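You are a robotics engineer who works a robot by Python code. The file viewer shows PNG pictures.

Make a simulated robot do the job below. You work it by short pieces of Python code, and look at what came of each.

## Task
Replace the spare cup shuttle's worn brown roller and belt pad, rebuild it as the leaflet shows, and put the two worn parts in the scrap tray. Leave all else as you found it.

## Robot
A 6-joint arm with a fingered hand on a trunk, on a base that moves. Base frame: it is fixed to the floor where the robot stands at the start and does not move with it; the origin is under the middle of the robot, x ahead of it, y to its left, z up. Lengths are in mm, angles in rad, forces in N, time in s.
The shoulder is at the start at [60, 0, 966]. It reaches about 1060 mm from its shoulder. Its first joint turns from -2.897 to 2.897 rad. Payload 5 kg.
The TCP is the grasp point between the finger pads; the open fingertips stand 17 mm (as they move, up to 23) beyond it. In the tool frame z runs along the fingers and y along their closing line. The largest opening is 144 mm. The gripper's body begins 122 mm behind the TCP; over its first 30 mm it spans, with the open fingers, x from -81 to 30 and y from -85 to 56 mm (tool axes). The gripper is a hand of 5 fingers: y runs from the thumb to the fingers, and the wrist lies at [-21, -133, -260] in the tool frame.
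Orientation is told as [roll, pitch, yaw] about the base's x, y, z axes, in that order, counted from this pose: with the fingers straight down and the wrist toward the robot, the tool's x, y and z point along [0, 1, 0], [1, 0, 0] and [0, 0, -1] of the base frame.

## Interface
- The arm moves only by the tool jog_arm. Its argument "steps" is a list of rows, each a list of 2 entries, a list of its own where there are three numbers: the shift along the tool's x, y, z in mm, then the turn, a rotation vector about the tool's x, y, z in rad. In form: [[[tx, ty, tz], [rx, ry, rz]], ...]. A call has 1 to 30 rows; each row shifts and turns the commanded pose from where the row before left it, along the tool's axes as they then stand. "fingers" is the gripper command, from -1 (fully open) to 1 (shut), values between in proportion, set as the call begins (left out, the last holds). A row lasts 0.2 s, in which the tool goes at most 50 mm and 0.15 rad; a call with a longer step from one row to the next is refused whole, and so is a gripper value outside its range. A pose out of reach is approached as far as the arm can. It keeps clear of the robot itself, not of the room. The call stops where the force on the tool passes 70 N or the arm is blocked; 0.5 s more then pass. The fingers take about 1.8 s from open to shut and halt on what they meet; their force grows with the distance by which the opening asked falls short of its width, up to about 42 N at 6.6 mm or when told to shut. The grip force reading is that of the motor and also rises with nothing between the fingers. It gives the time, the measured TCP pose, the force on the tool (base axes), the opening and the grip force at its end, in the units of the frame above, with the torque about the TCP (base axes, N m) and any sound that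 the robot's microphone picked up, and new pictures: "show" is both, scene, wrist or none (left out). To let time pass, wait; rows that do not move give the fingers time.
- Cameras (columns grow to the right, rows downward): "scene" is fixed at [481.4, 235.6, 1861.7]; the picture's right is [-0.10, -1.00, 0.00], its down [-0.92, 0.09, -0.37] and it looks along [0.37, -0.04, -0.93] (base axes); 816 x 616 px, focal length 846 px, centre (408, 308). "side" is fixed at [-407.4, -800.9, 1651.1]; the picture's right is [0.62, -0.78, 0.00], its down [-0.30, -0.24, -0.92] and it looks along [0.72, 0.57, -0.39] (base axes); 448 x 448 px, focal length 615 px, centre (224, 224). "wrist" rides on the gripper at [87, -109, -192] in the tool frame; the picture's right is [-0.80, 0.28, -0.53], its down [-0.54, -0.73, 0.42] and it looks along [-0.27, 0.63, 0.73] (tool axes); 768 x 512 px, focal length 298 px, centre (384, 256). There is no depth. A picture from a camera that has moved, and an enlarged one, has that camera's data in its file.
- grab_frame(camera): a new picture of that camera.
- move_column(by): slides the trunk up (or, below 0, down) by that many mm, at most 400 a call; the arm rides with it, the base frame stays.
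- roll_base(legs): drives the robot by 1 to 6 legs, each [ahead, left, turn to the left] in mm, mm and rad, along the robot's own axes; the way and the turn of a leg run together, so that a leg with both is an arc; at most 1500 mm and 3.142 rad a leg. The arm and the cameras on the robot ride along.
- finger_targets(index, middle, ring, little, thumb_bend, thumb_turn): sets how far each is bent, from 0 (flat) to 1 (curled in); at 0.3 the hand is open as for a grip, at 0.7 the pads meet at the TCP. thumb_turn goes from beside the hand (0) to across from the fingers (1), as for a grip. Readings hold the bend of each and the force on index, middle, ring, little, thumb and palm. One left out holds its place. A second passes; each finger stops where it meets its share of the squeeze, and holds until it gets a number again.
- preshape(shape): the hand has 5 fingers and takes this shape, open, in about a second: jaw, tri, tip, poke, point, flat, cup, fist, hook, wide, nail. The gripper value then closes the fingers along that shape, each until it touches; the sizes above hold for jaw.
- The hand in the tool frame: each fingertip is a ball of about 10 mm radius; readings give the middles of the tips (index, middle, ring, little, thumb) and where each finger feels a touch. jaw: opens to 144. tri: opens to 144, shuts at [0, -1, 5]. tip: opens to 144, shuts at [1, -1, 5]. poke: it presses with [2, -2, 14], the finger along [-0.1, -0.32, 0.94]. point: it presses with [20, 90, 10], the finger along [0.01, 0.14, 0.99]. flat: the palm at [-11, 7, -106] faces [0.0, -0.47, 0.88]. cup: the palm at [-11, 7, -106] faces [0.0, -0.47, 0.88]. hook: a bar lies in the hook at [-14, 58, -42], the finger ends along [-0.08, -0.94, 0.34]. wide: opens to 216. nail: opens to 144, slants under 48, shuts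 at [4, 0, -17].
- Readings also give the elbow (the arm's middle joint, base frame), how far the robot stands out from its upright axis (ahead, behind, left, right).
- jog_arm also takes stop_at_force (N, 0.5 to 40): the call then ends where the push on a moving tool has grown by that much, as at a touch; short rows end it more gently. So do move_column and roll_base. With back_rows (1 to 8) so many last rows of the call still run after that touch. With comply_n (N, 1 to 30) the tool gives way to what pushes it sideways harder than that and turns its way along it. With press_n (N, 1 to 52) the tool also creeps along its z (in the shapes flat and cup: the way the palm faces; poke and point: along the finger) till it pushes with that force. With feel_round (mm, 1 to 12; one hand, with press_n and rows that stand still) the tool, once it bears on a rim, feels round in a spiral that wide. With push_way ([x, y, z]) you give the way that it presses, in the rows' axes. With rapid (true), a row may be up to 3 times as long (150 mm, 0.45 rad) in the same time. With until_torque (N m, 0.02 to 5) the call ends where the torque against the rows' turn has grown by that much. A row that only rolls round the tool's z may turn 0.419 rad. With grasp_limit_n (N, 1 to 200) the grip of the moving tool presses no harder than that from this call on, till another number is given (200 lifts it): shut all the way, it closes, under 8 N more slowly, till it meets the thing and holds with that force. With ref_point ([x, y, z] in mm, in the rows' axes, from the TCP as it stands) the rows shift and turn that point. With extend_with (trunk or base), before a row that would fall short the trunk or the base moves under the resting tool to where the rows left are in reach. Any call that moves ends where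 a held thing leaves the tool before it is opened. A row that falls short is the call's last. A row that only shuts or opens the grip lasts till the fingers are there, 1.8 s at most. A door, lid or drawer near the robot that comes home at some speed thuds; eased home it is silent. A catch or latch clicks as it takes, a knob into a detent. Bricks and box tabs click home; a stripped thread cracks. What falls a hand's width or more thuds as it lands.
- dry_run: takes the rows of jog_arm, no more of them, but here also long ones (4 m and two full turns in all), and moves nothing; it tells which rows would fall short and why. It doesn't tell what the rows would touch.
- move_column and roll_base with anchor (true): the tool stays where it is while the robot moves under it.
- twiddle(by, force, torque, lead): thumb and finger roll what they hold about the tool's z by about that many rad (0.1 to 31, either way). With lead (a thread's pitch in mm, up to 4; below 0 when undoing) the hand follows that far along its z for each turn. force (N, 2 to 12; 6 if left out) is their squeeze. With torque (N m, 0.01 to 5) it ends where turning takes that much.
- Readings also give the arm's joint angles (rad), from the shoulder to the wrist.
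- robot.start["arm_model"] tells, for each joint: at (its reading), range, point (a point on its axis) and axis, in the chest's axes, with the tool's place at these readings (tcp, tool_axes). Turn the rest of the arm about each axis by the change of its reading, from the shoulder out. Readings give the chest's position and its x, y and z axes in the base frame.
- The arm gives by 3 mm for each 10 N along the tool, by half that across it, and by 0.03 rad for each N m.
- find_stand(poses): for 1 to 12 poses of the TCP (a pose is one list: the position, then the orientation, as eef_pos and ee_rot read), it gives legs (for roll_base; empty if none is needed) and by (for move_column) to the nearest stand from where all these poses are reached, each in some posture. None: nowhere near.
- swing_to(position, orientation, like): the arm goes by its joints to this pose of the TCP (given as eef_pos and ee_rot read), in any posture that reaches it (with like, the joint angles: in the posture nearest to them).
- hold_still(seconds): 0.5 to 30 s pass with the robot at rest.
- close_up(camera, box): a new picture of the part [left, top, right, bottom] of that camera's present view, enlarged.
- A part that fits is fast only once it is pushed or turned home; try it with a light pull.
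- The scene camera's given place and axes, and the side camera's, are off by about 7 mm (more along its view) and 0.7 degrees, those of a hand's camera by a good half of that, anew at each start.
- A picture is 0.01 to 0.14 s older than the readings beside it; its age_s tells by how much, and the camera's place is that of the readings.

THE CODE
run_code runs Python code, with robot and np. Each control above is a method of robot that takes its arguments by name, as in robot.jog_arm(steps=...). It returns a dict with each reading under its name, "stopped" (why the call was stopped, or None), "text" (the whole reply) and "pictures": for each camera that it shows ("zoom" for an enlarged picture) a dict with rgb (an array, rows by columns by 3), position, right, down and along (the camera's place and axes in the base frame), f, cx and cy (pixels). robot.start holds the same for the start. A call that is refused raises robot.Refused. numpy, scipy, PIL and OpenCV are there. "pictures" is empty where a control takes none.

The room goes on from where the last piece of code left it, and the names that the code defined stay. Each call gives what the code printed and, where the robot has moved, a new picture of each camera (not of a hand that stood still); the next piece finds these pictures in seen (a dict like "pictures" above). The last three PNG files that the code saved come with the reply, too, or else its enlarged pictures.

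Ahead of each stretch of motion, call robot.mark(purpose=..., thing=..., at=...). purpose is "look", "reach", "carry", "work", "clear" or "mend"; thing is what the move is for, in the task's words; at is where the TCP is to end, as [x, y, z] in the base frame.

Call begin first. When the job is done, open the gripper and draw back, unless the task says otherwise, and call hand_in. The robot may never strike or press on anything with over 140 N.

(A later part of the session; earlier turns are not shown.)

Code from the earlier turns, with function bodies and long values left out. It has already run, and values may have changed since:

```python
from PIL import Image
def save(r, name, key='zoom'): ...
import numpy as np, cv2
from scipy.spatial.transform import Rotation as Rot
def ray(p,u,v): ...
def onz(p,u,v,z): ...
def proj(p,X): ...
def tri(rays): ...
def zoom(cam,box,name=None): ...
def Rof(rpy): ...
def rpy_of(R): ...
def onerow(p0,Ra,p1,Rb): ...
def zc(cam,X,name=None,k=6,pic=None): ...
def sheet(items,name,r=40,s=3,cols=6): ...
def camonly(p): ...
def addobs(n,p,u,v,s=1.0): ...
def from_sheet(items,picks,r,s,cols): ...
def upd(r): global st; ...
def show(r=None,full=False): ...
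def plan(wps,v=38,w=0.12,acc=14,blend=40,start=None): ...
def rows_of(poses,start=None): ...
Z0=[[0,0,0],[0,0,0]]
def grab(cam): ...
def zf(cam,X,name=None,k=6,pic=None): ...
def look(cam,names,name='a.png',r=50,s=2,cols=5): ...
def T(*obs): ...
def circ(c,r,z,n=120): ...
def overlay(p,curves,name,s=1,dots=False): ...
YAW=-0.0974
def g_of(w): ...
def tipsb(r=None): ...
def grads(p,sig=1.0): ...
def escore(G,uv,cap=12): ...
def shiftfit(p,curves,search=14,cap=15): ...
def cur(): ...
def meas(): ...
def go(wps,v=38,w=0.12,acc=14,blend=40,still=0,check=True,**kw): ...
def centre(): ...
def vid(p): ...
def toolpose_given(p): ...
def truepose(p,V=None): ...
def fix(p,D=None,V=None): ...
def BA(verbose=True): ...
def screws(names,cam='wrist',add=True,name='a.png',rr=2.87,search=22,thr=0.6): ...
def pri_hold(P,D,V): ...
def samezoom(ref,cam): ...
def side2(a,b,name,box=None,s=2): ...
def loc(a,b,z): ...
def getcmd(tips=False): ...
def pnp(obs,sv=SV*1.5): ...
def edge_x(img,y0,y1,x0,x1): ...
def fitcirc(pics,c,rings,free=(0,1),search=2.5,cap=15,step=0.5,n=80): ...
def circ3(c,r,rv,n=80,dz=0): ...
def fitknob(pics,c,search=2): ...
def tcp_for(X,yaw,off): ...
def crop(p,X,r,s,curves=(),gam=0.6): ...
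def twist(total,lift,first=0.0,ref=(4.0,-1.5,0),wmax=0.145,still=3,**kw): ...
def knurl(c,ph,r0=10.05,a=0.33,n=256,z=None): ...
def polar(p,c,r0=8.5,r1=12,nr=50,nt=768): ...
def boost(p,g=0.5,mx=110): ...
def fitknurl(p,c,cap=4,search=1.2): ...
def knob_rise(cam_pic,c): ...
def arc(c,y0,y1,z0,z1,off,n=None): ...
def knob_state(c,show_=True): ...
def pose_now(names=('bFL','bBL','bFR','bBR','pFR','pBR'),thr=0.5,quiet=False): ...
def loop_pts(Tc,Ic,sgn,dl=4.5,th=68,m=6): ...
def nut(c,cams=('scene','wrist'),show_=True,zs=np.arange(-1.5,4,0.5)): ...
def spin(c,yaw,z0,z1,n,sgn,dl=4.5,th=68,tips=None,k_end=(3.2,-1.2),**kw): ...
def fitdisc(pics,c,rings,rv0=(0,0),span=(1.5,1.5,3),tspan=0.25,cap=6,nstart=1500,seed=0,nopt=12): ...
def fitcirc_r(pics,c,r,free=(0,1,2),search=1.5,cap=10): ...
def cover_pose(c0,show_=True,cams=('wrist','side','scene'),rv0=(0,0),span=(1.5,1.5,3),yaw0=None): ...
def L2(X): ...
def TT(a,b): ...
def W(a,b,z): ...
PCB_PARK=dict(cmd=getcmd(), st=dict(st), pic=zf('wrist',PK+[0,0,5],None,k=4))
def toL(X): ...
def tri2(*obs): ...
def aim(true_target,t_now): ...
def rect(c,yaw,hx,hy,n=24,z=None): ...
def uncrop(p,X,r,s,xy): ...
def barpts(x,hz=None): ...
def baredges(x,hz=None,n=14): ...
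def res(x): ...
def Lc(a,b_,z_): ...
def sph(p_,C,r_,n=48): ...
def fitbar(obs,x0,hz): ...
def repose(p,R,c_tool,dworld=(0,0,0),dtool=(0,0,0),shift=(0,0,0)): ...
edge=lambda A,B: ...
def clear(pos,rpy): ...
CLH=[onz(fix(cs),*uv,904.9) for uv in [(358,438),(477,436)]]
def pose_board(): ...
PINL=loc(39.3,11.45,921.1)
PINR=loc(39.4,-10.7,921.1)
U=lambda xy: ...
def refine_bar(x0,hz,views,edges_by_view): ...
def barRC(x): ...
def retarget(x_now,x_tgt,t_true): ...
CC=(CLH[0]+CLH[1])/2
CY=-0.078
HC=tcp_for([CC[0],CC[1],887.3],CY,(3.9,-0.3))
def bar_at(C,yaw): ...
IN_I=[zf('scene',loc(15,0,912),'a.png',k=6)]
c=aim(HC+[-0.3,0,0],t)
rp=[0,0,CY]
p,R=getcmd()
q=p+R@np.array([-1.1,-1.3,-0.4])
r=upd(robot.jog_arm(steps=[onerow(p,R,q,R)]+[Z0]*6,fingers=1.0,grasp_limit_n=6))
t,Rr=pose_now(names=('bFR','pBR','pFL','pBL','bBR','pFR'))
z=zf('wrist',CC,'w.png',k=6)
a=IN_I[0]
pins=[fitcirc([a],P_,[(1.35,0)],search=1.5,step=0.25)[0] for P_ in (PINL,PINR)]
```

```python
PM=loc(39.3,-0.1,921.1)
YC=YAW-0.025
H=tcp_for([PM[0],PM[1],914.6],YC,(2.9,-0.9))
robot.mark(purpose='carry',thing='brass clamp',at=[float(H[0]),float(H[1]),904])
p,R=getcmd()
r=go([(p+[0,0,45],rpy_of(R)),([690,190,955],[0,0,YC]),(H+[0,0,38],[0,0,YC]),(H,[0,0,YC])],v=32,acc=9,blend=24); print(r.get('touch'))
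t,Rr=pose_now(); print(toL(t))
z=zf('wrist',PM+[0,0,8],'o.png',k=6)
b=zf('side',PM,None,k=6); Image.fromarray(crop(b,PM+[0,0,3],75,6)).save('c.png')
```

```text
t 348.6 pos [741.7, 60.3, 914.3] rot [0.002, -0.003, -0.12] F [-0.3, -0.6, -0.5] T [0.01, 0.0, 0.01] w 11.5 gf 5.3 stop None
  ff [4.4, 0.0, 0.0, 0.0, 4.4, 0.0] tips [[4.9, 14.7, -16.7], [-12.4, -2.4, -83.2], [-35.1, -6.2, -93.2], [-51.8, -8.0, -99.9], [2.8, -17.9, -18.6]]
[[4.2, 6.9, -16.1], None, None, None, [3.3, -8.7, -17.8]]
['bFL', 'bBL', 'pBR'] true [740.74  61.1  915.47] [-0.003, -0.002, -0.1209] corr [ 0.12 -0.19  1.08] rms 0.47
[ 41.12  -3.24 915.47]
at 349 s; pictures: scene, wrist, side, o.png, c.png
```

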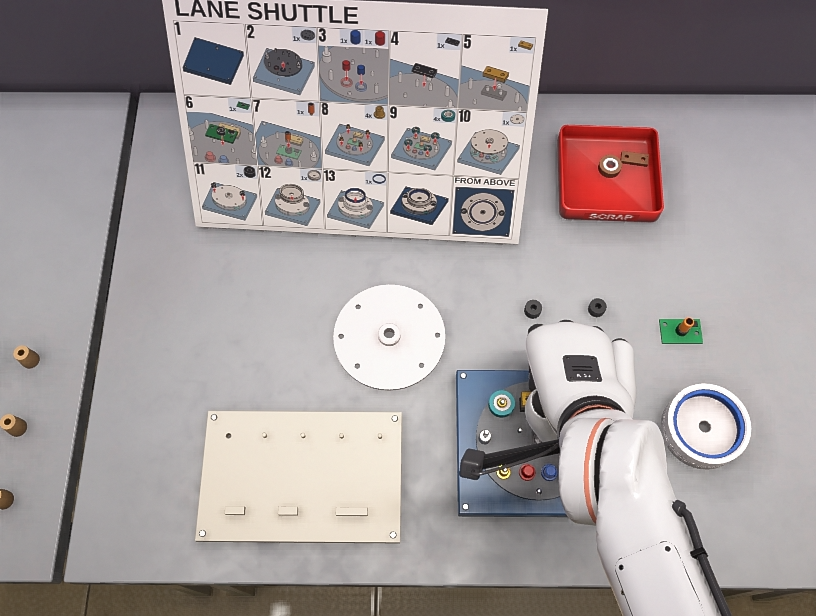

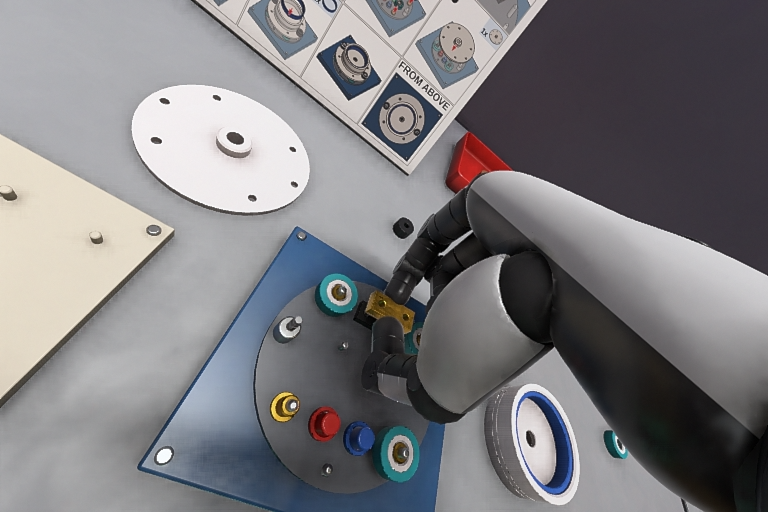

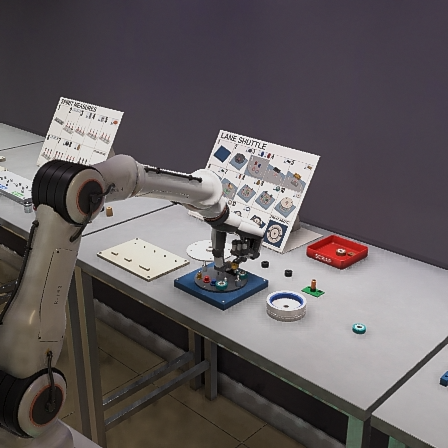

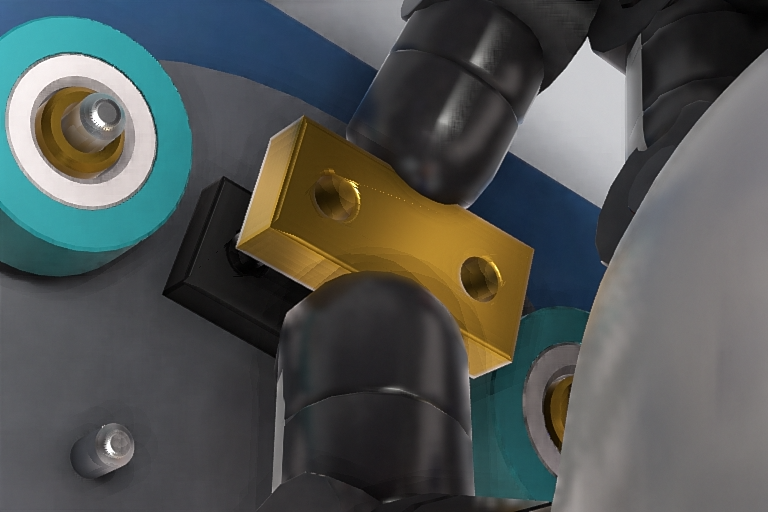

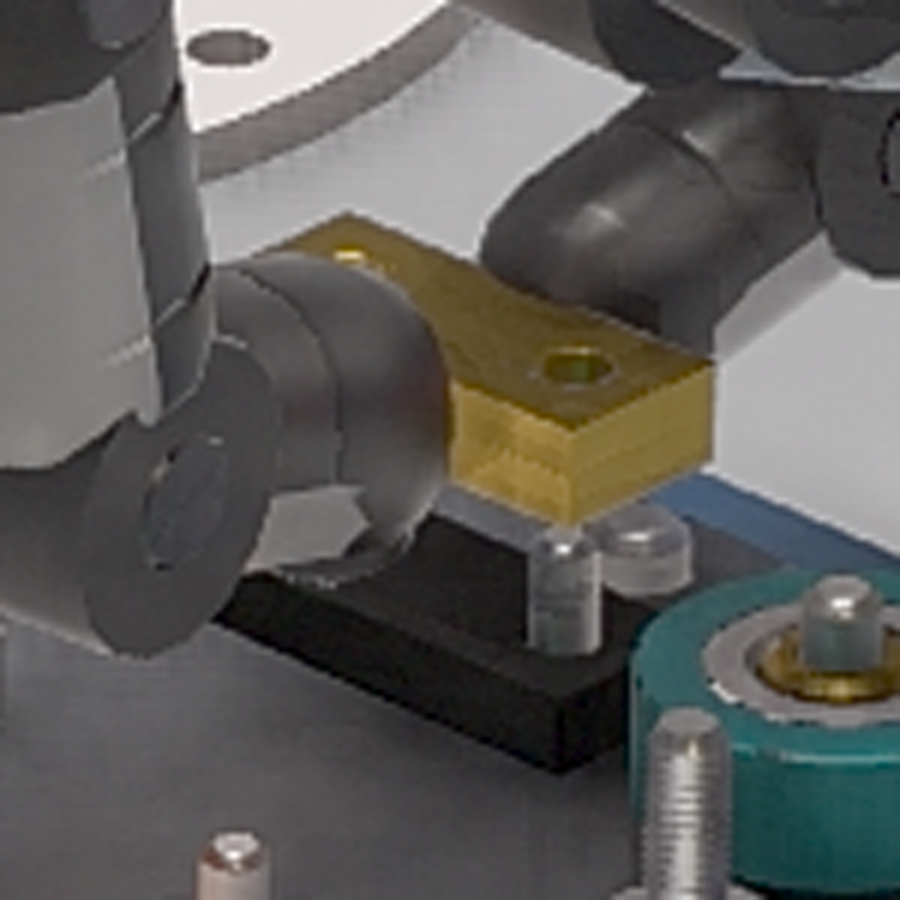

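```python
U=lambda xy: uncrop(b,PM+[0,0,3],75,6,xy)
obs=[(b,U((572,432)),(-1,-1,1)),(b,U((571,528)),(-1,-1,-1)),(b,U((716,362)),(1,-1,1)),(b,U((714,460)),(1,-1,-1)),(b,U((577,367)),(0,-10.9,1)),(b,U((347,210)),(1,1,1)),
     (z,(303,115),(1,1,1)),(z,(534,248),(1,-1,1)),(z,(512,361),(-1,-1,1)),(z,(474,378),(-1,-1,-1)),(z,(236,248),(-1,1,-1)),(z,(270,138),(1,1,-1)),(z,(481,279),(0,-10.9,1)),(z,(337,197),(0,10.9,1))]
for hz in (4.3,4.0):
    XB,e=fitbar(obs,[39.4,0,929,0,0,0],hz); print(XB,e)
    P=barpts(XB); print('hole bottoms',toL(P(0,10.9,-hz)),toL(P(0,-10.9,-hz)))
print('pin side',np.round(proj(fix(b),loc(39.3,-11,921))-U((563,540)),2))
```

```text
[ 40.11  -0.12 930.04   0.     0.01   0.02] [ 0.2 -0.3  0.1  1.5  0.3 -0.5  0.2  0.9 -0.9 -0.4 -0.1 -0.1  0.7 -0.1  0.8  0.2  0.7 -0.1 -0.6 -0.  -0.8  0.1 -0.3  0.3 -0.2 -0.4 -0.1 -0.1]
hole bottoms [ 39.82  10.79 925.77] [ 40.32 -11.   925.72]
[ 40.05  -0.07 930.24   0.01   0.02   0.03] [ 0.2 -0.1 -0.1  0.5  0.2  0.  -0.   0.2 -0.9 -0.1 -0.3  0.1  0.4  0.1  0.3  0.3  0.5 -0.1  0.1 -0.3 -0.  -0.2  0.1  0.  -0.5 -0.3 -0.3  0. ]
hole bottoms [ 39.7   10.85 926.32] [ 40.25 -10.94 926.16]
pin side [-0.58 -1.02]
at 349 s; pictures: none, as the robot has not moved
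```

```python
pn,Rn=retarget(XB,[39.35,0.0,928.5,0.01,0.02,0.0],t); print(pn,rpy_of(Rn),getcmd()[0])
robot.mark(purpose='work',thing='brass clamp',at=[float(x) for x in pn+[0,0,-9]])
r=go([(pn,rpy_of(Rn)),(pn+[0,0,-9],rpy_of(Rn))],v=1.8,w=0.04,acc=1.8,blend=0.3,stop_at_force=3.0); print(r.get('touch'))
t,Rr=pose_now(); print(toL(t))
z=zf('wrist',PM+[0,0,0],'o.png',k=6)
b=zf('side',PM,None,k=6); Image.fromarray(crop(b,PM+[0,0,-3],75,6)).save('c.png')
```

```text
[738.72  61.56 912.25] [ 0.    0.   -0.15] [739.5  61.4 914. ]
t 350.2 pos [739.0, 61.5, 905.0] rot [0.002, 0.002, -0.146] F [0.3, -1.7, 1.3] T [0.02, 0.0, 0.02] w 11.8 gf 6.0 stop None
  ff [5.6, 0.0, 0.0, 0.1, 4.9, 0.0] tips [[4.9, 14.7, -16.7], [-12.4, -2.4, -83.2], [-35.1, -6.2, -93.2], [-51.8, -8.0, -99.9], [4.0, -18.0, -18.4]]
[[4.1, 8.3, -15.7], None, None, None, [4.2, -8.4, -18.0]]
['bFL', 'bBL', 'pBR'] true [739.76  61.82 906.18] [0.0005, 0.0023, -0.1461] corr [0.14 0.06 0.52] rms 0.15
[ 40.08  -2.61 906.18]
at 350 s; pictures: scene, wrist, side, o.png, c.png
```

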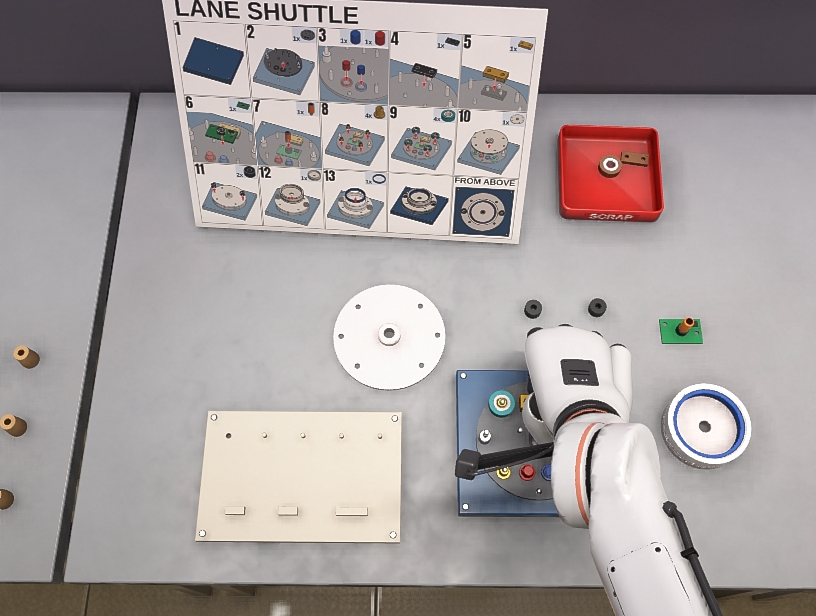

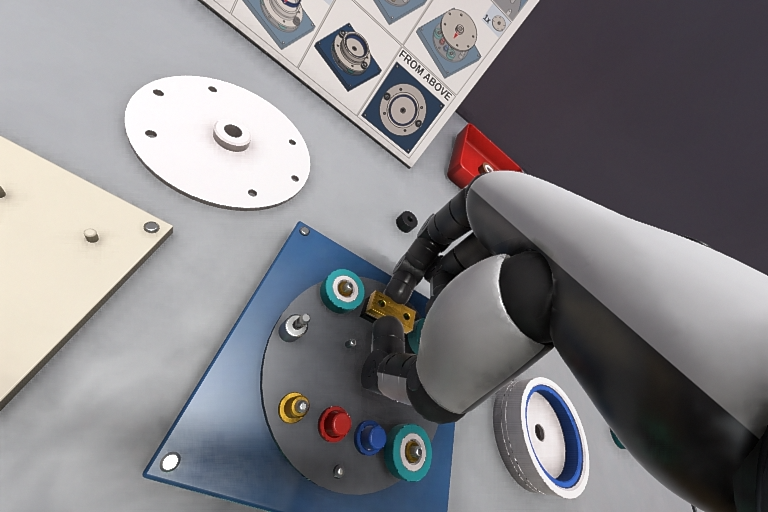

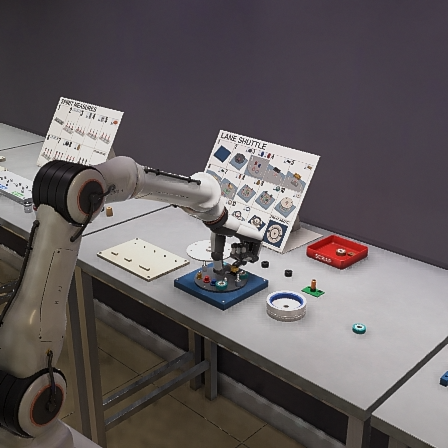

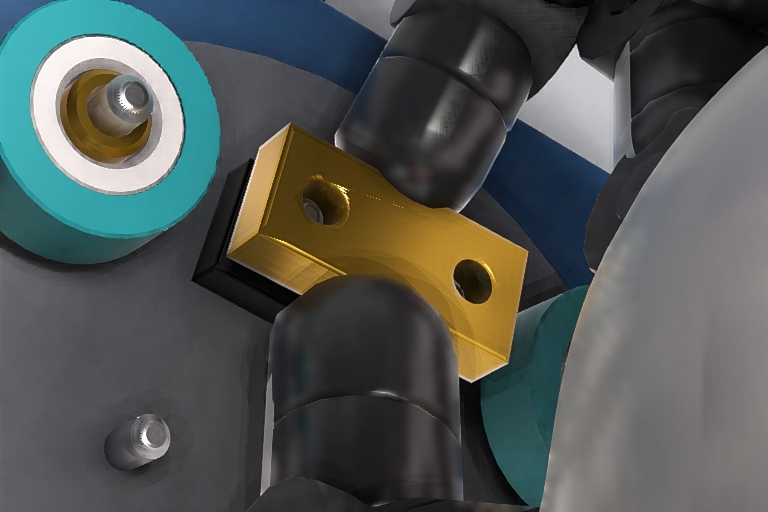

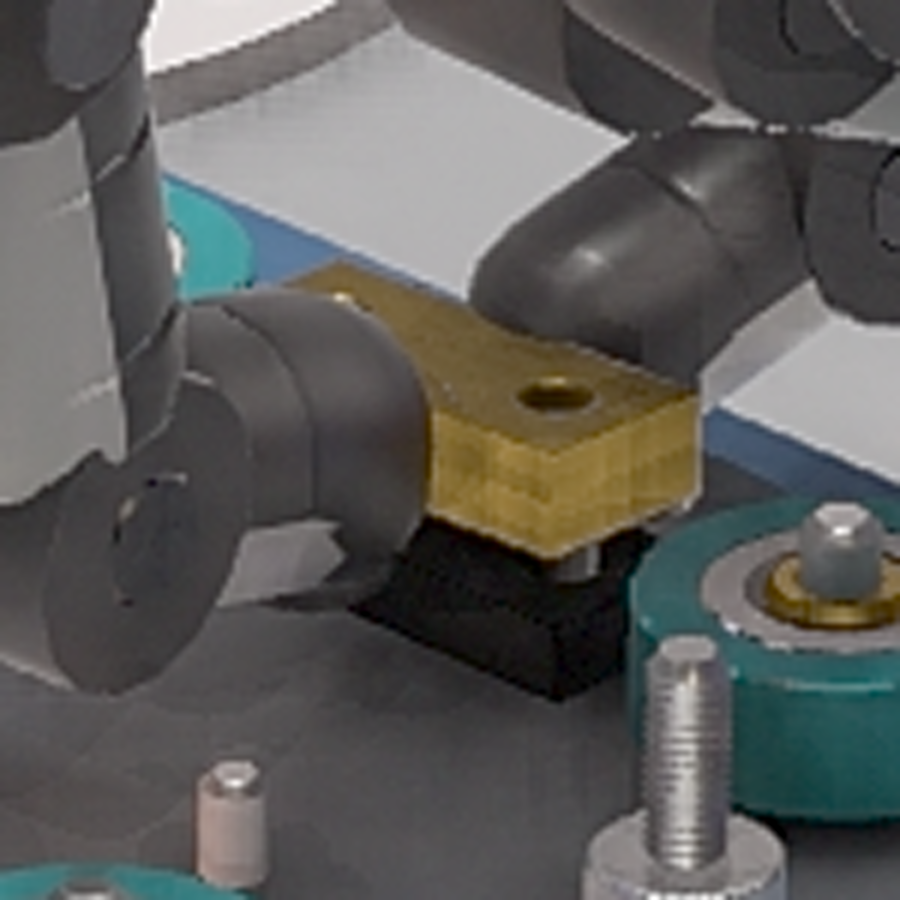

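```python
p,R=getcmd(); rp=rpy_of(R)
r=go([(p+[0,-0.5,-2.0],rp)],v=1.2,acc=1.5,stop_at_force=3.0); print(r.get('touch'))
robot.mark(purpose='clear',thing='brass clamp',at=[740,62,950])
r=upd(robot.jog_arm(steps=[Z0]*3,fingers=g_of(20))); show(r)
t,Rr=pose_now(); print(toL(t))
z=zf('wrist',PM+[0,0,0],None,k=6)
b=zf('side',PM,None,k=6)
XF=np.array([39.3,0.0,916.4,0,0,0])
overlay(z,baredges(XF,4.1),'o.png',dots=True); Image.fromarray(crop(b,PM+[0,0,-3],75,6,baredges(XF,4.1))).save('c.png')
```

```text
t 350.8 pos [740.0, 60.1, 903.6] rot [0.002, 0.001, -0.146] F [0.8, -0.5, 1.3] T [-0.01, -0.01, 0.03] w 11.6 gf 6.2 stop None
  ff [8.2, 0.0, 0.0, 0.0, 4.8, 0.0] tips [[4.9, 14.7, -16.7], [-12.4, -2.4, -83.2], [-35.1, -6.2, -93.2], [-51.8, -8.0, -99.9], [3.9, -17.5, -18.5]]
[[5.0, 11.1, -13.0], None, None, None, [4.1, -8.4, -18.3]]
t 352.3 pos [739.5, 59.8, 903.4] rot [0.002, 0.001, -0.146] F [-1.0, 0.1, 2.4] T [0.03, -0.03, -0.02] w 19.1 gf 0.0 stop None
  ff [2.5, 0.0, 0.1, 0.1, 0.0, 0.0] tips [[4.5, 19.1, -16.1], [-12.4, -2.4, -83.2], [-35.1, -6.2, -93.2], [-51.8, -8.0, -99.9], [3.8, -20.7, -18.2]]
['bFL', 'bBL', 'pBR'] true [739.02  61.17 904.2 ] [-0.0024, -0.0034, -0.1452] corr [ 0.05  0.08 -0.1 ] rms 0.54
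[ 39.4   -3.33 904.2 ]
at 352 s; pictures: scene, wrist, side, o.png, c.png
```

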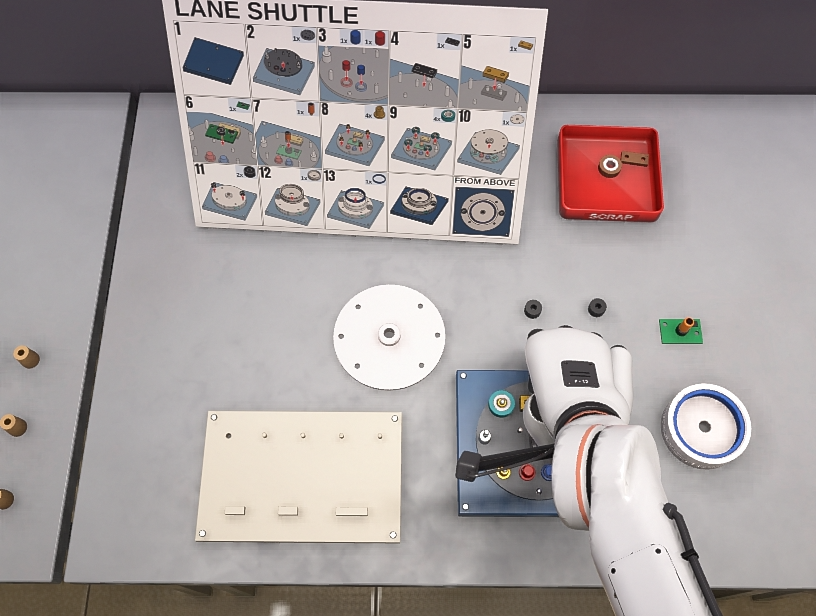

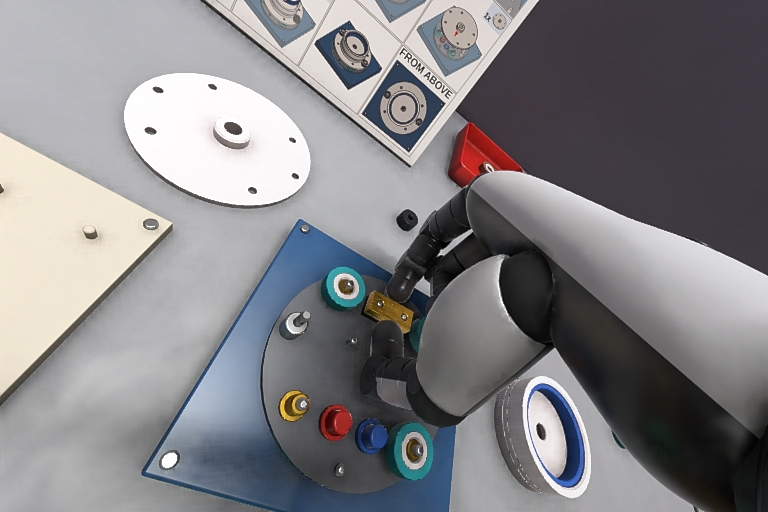

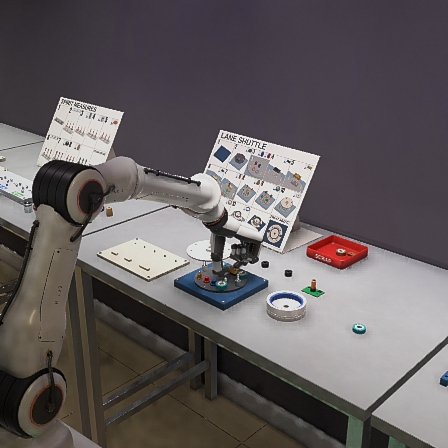

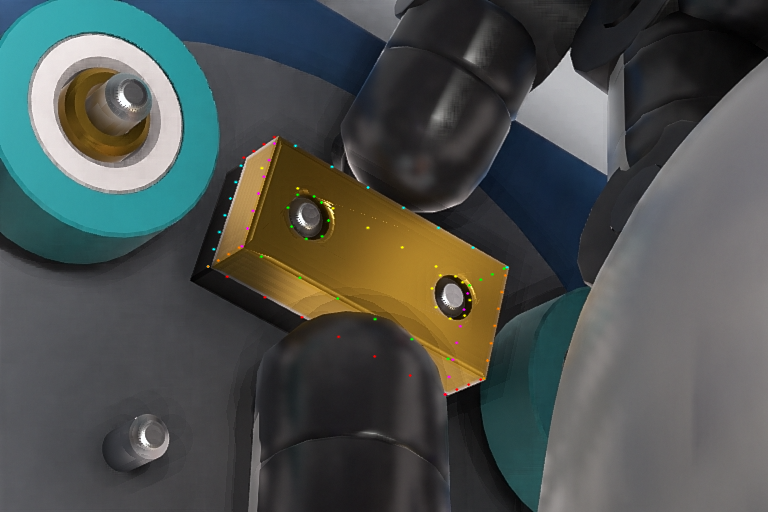

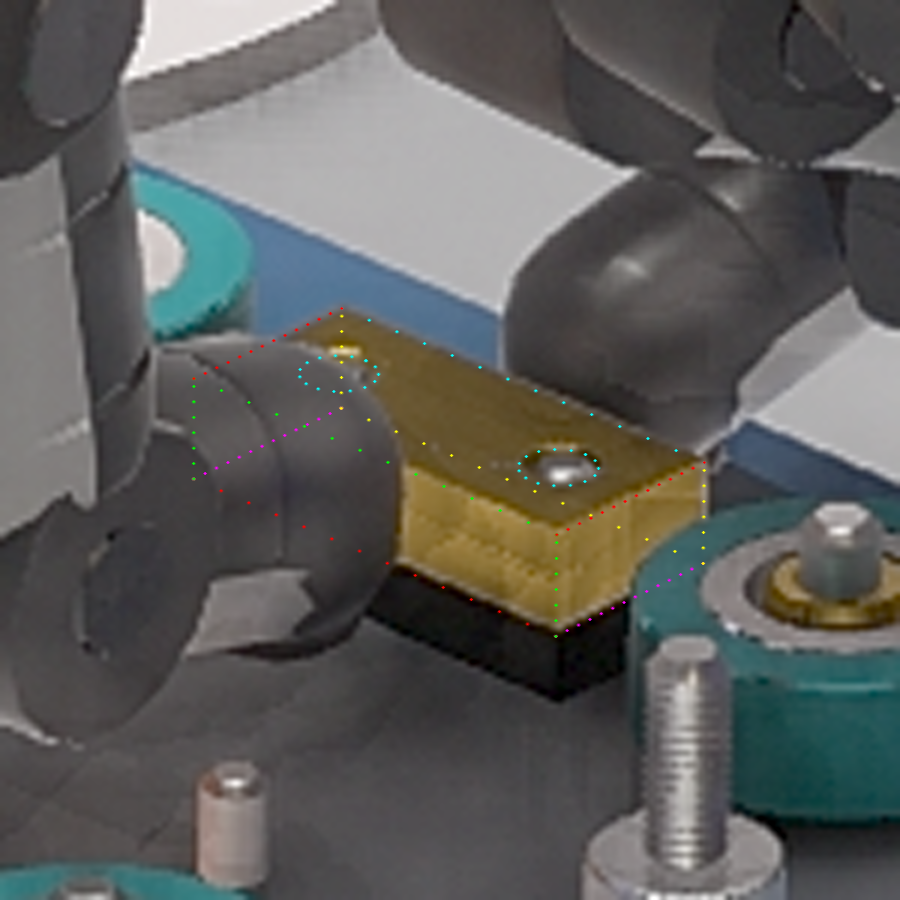

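```python
s=PCB_PARK['scene']
hs=[onz(fix(s),*uv,882.4) for uv in [(298,258),(489,313)]]; cs_=[onz(fix(s),*uv,882.4) for uv in [(267,227),(507,228),(527,372),(282,371)]]
SC=np.mean(cs_,0); print(np.round(hs,2),np.round(cs_,2),SC, onz(fix(s),445,243,914.2), np.linalg.norm(hs[0]-hs[1]))
d=cs_[0]-cs_[1]+cs_[3]-cs_[2]; PY=np.arctan2(d[1],d[0])-np.pi/2; print(PY)
YP=PY-1.175
HS=tcp_for([SC[0],SC[1],882.8],YP,(3.7,-1.0)); print(HS)
robot.mark(purpose='reach',thing='sensor board',at=[float(x) for x in HS])
p,R=getcmd()
r=go([(p+[0,0,48],rpy_of(R)),([790,-50,958],[0,0,-0.8]),(HS+[0,0,62],[0,0,YP]),(HS+[0,0,32],[0,0,YP])],blend=22)
t,Rr=pose_now(names=('bFL','bBL','bFR','bBR')); print(t-HS)
z=zf('wrist',SC+[0,0,15],None,k=5)
overlay(boost(z,0.7,200),rect(SC,PY,15.7,25.4)+[circ(SC,6.3,914.2,30),circ(SC,7.8,892,30)]+[circ(h_,2.9,882.4,20) for h_ in hs],'o.png',dots=True)
IN_J=[zf('scene',loc(15,0,912),'a.png',k=6)]
```

```text
[[ 834.52 -116.4   882.4 ]
 [ 818.98 -153.08  882.4 ]] [[ 841.89 -111.41  882.4 ]
 [ 837.17 -160.91  882.4 ]
 [ 805.57 -158.02  882.4 ]
 [ 810.33 -108.07  882.4 ]] [ 823.74 -134.6   882.4 ] [ 823.71 -135.05  914.2 ] 39.835601757646444
-0.0951255560149018
[ 820.5  -136.65  882.8 ]
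t 355.7 pos [819.7, -138.5, 913.8] rot [0.003, 0.003, -1.27] F [0.3, 0.1, 0.9] T [-0.01, 0.01, 0.01] w 19.1 gf 0.1 stop None
  ff [0.0, 0.1, 0.1, 0.0, 0.1, 0.0] tips [[4.2, 20.4, -14.8], [-11.8, -4.6, -67.0], [-35.0, -9.5, -79.1], [-52.0, -10.9, -88.0], [3.8, -20.7, -18.2]]
no screws
[-0.02 -1.48 32.23]
at 356 s; pictures: scene, wrist, side, o.png, a.png
```

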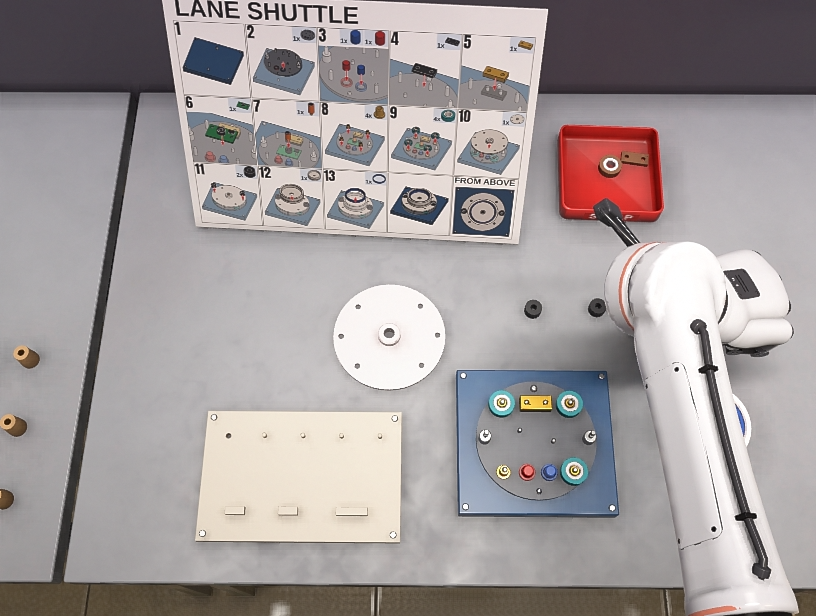

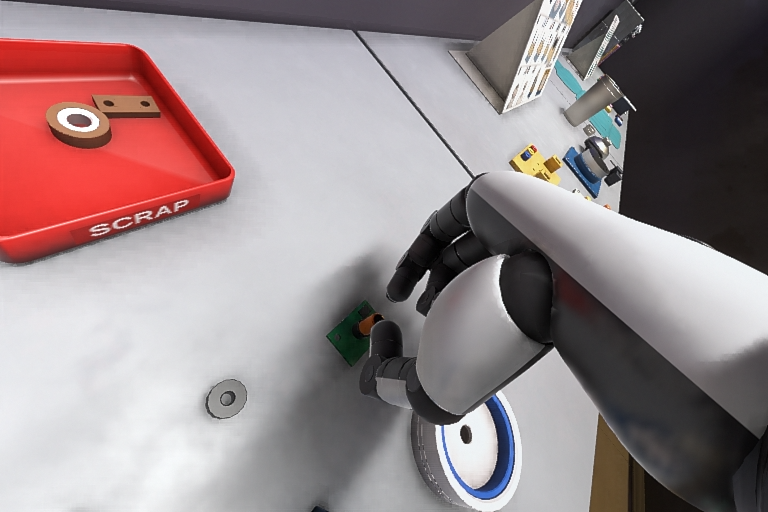

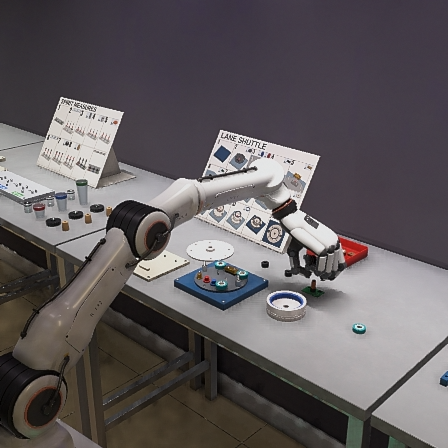

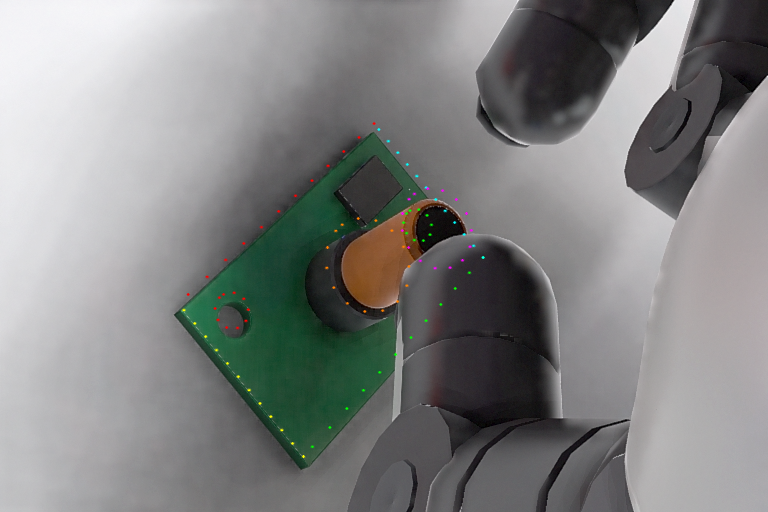

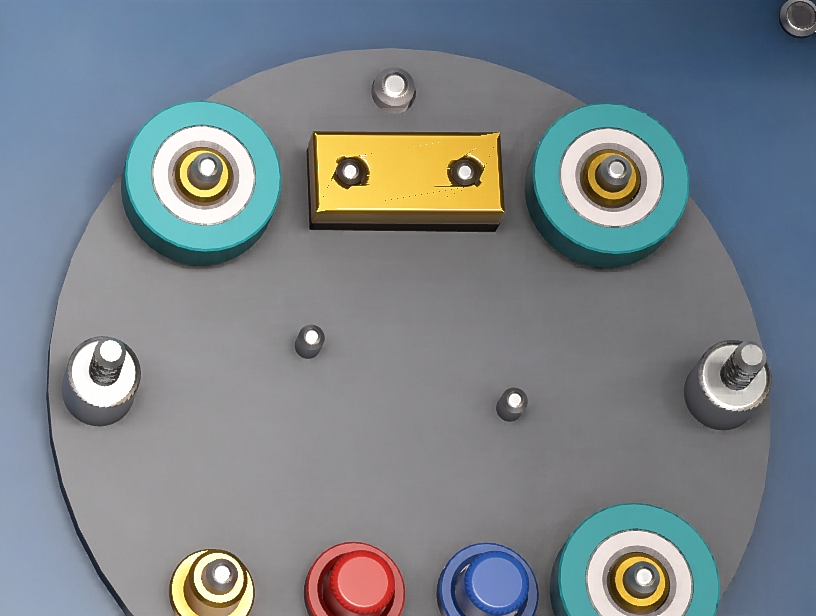

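```python
ob=[(cs_[0],z,np.array([180.,311])),(cs_[1],z,np.array([374.,132])),(cs_[3],z,np.array([307.,463])),(hs[0],z,np.array([233.,319])),(np.array([823.7,-134.9,914.2]),z,np.array([440.,231]))]
t,Rr=pnp(ob); print(t-HS)
c=aim(HS,t); print(c,getcmd()[0])
rp=[0,0,YP]
r=go([(c+[0,0,22],rp),(c,rp)],v=5,acc=4,blend=3,stop_at_force=2.5)
z=zf('wrist',SC+[0,0,15],None,k=6)
Image.fromarray(boost(z,0.6,160)['rgb'].astype(np.uint8)).save('o.png')
```

```text
true [ 821.03 -139.03  914.5 ] [0.011, -0.0042, -1.2733] corr [ 0.54 -0.91 -0.52] rms 1.92
[ 0.53 -2.38 31.7 ]
[ 820.02 -134.17  883.3 ] [ 820.55 -136.55  915.  ]
t 357.9 pos [819.9, -134.5, 883.3] rot [0.003, 0.003, -1.27] F [0.5, 0.0, -0.9] T [0.01, 0.01, 0.01] w 19.1 gf 0.0 stop None
  ff [0.0, 0.1, 0.0, 0.1, 0.1, 0.1] tips [[4.2, 20.4, -14.8], [-11.8, -4.6, -67.0], [-35.0, -9.5, -79.1], [-52.0, -10.9, -88.0], [3.8, -20.7, -18.2]]
at 358 s; pictures: scene, wrist, side, o.png
```

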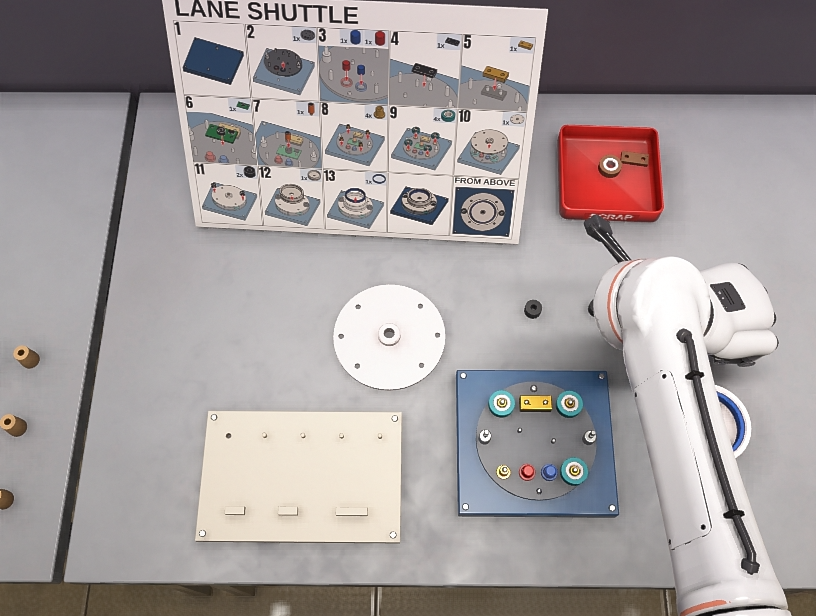

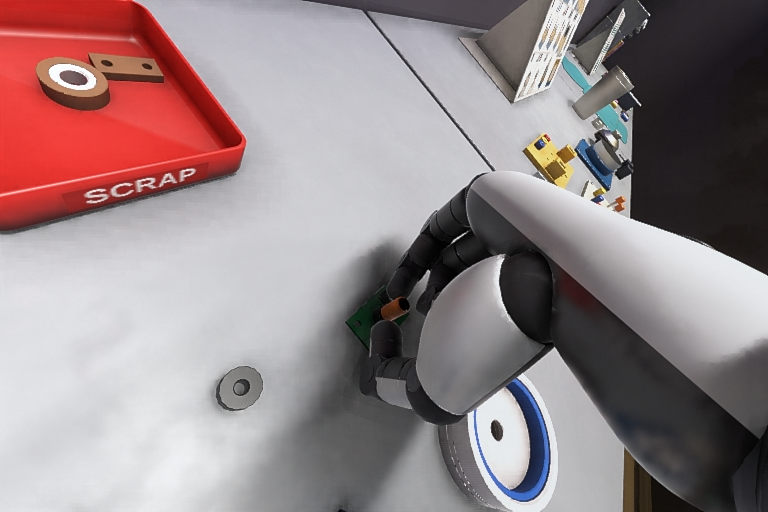

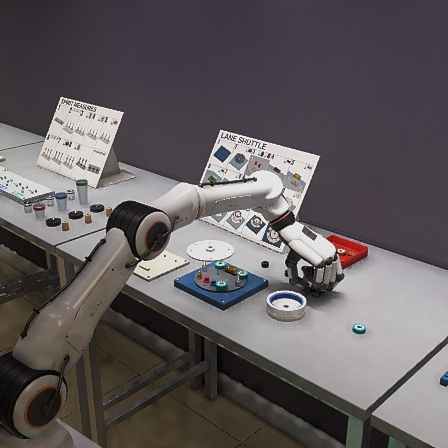

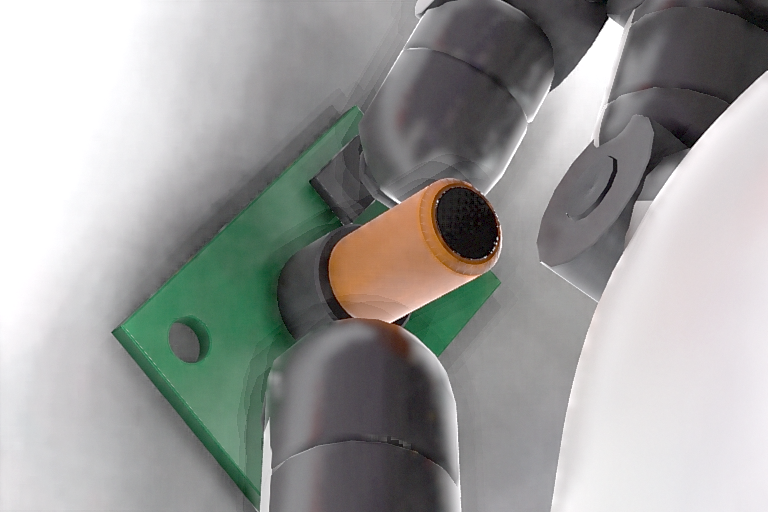

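```python
def intool(pic,uv,ztool):
    t_,R_=truepose(pic); o,d=ray(fix(pic),*uv); o=R_.T@(o-t_); d=R_.T@d
    return o+d*(ztool-o[2])/d[2]
print('now  top',intool(z,(467,222),-31.4),'hole',intool(z,(189,340),0.4),'corner',intool(z,(116,329),0.4))
pp=PCB_PARK['pic']
print('then top',intool(pp,(444,206),-31.4),'hole',intool(pp,(259,285),0.4),'corner',intool(pp,(211,277),0.4))
```

```text
now  top [  3.23   0.01 -31.4 ] hole [ 18.61 -14.74   0.4 ] corner [ 27.76 -18.27   0.4 ]
then top [  5.11  -1.26 -31.4 ] hole [ 20.29 -15.88   0.4 ] corner [ 29.29 -19.19   0.4 ]
at 358 s; pictures: none, as the robot has not moved
```

```python
p,R=getcmd()
q=p+R@np.array([-0.7,1.0,0.3])
r=upd(robot.jog_arm(steps=[onerow(p,R,q,R)]+[Z0]*7,fingers=1.0,grasp_limit_n=12)); show(r); print(r.get('touch'))
z=zf('wrist',SC+[0,0,15],None,k=6)
Image.fromarray(boost(z,0.6,160)['rgb'].astype(np.uint8)).save('o.png')
a=IN_J[0]
PP=[fitcirc([a],P_,[(1.35,0)],search=1.5,step=0.25)[0] for P_ in (loc(8.4,19.3,915.3),loc(-3.4,-18.8,915.3))]; print([toL(x) for x in PP], np.linalg.norm(PP[0]-PP[1]))
```

```text
t 359.8 pos [818.7, -136.8, 882.5] rot [0.003, 0.001, -1.27] F [0.6, -0.4, 0.3] T [0.0, -0.01, 0.0] w 7.1 gf 11.3 stop None
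  ff [9.5, 0.0, 0.1, 0.1, 9.5, 0.0] tips [[5.6, 11.9, -15.7], [-11.5, -3.3, -83.8], [-34.8, -7.7, -91.5], [-52.3, -7.6, -100.6], [3.3, -16.0, -18.6]]
[[4.4, 6.1, -10.0], None, None, None, [4.2, -8.0, -9.3]]
[array([  8.21,  19.08, 915.3 ]), array([ -3.68, -18.79, 915.3 ])] 39.68768825149824
at 360 s; pictures: scene, wrist, side, o.png
```

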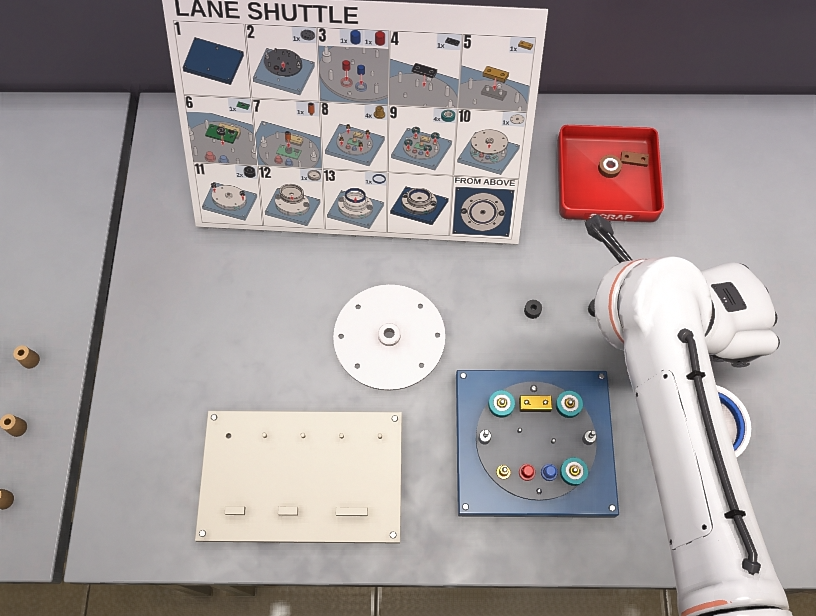

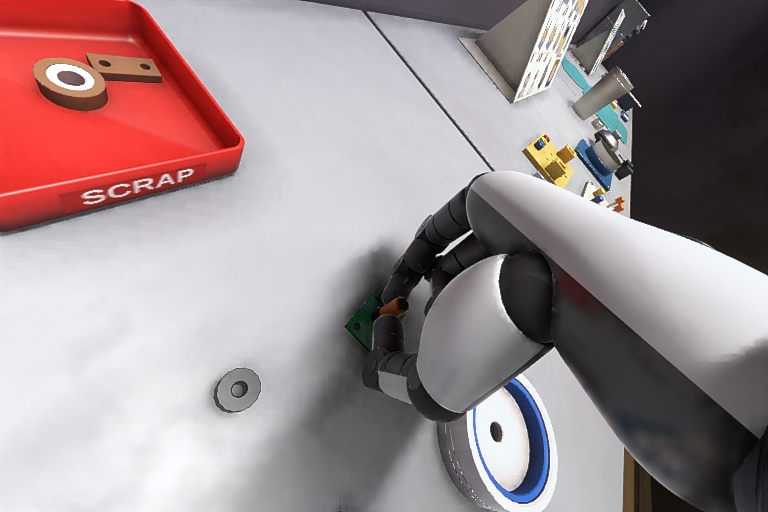

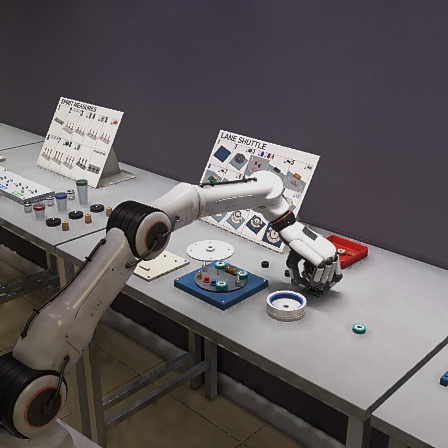

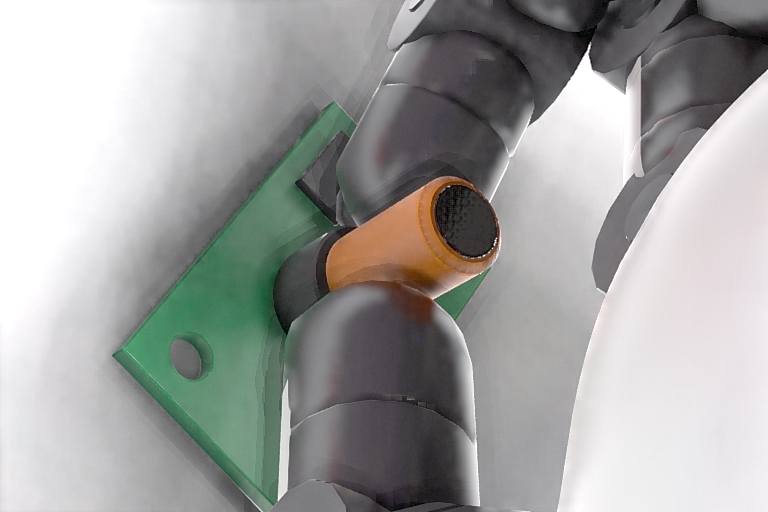

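```python
A_=intool(z,(119,351),0.3); B_=intool(z,(333,101),0.3); Hh=intool(z,(191,357),0.3); T_=intool(z,(466,220),-31.5); print(A_,B_,Hh,T_,np.linalg.norm(A_-B_))
Rr=Rof([0,0,YP]); d=Rr@(A_-B_); yw=np.arctan2(d[1],d[0])-np.pi/2; print('pcb yaw now',yw)
# hole line in board frame vs pin line
dh=hs[0]-hs[1]; ah=np.arctan2(dh[1],dh[0])-PY; dp=PP[0]-PP[1]; PYT=np.arctan2(dp[1],dp[0])-ah; print('target yaw',PYT)
Rz=lambda a_: Rot.from_euler('z',a_).as_matrix()
HOL=[Rz(-PY)@(h_-SC) for h_ in hs]; print(HOL)
PCT=(PP[0]+PP[1])/2-Rz(PYT)@((HOL[0]+HOL[1])/2); PCT[2]=909.4; print(toL(PCT))
YT=YP+(PYT-yw); print(YT)
H=tcp_for([PCT[0],PCT[1],922.5],YT,(3.8,-0.9))
robot.mark(purpose='carry',thing='sensor board',at=[float(H[0]),float(H[1]),909.5])
p,R=getcmd()
wps=[(p+[0,0,60],rpy_of(R)),([770,-40,965],[0,0,(YP+YT)/2]),(H+[0,0,38],[0,0,YT]),(H,[0,0,YT])]
print(robot.dry_run(steps=rows_of(plan(wps,32,0.12,9,22,start=(p,R)),start=(p,R)))['text'][:100])
```

```text
[ 26.8  -21.15   0.3 ] [12.15 26.16  0.3 ] [ 18.05 -17.21   0.3 ] [  4.    -0.59 -31.5 ] 49.51584538535301
pcb yaw now 0.00047474364620514464
target yaw -0.09617419878116551
[array([ 9.  , 19.14,  0.  ]), array([ -2.98, -18.85,   0.  ])]
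[ -0.74  -0.   909.4 ]
-1.3667744984422725
every row is in reach
fingertips at the last pose, as now bent (base frame): [[703.0, 56.0, 938.0],
at 360 s; pictures: scene, wrist, side
```

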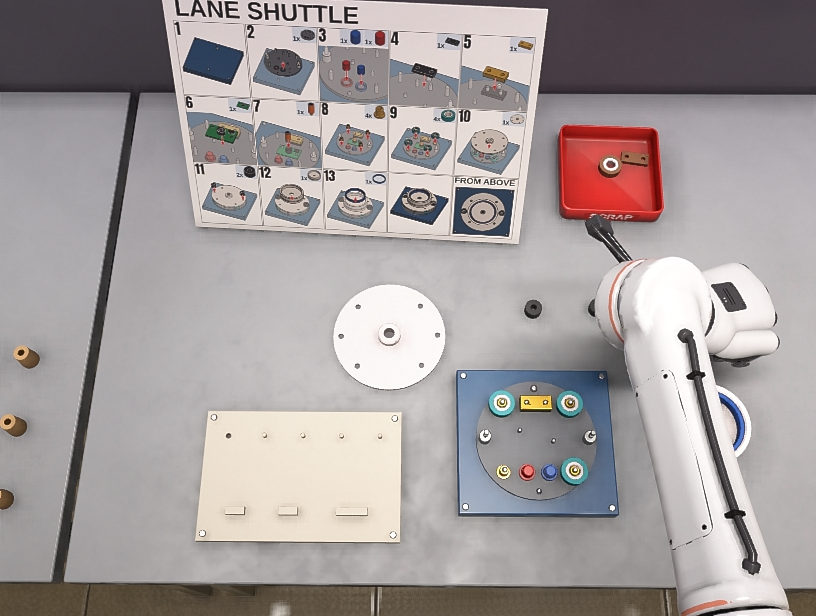

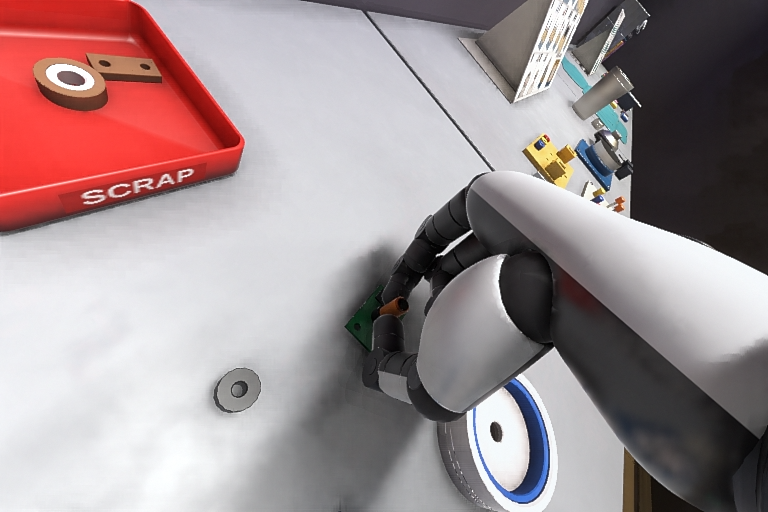

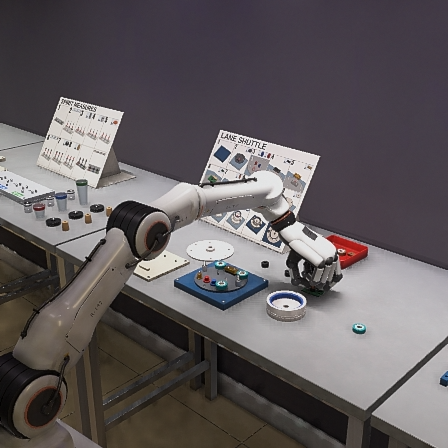

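```python
r=go(wps,v=32,acc=9,blend=22); print(r.get('touch'))
t,Rr=pose_now(); print(toL(t))
z=zf('wrist',loc(0,5,922),None,k=5)
Image.fromarray(boost(z,0.6,160)['rgb'].astype(np.uint8)).save('o.png')
b=zf('side',loc(0,0,920),None,k=6); Image.fromarray(crop(b,loc(-5,0,922),130,3.5)).save('c.png')
```

```text
t 363.0 pos [696.7, 66.0, 922.9] rot [-0.001, 0.002, -1.37] F [0.1, 0.0, 0.2] T [-0.02, -0.01, 0.01] w 7.1 gf 11.7 stop None
  ff [9.6, 0.0, 0.0, 0.0, 9.5, 0.0] tips [[5.7, 12.8, -15.7], [-11.0, -2.8, -82.4], [-36.3, -6.2, -92.1], [-52.3, -7.6, -100.6], [3.3, -16.0, -18.6]]
[[3.8, 6.0, -9.7], None, None, None, [3.5, -8.3, -10.7]]
['bFL', 'bBL', 'bBR'] true [697.25  65.25 922.09] [-0.0027, -0.0014, -1.3692] corr [-0.47 -1.24 -1.31] rms 0.27
[ -2.57  -3.33 922.09]
at 363 s; pictures: scene, wrist, side, o.png, c.png
```

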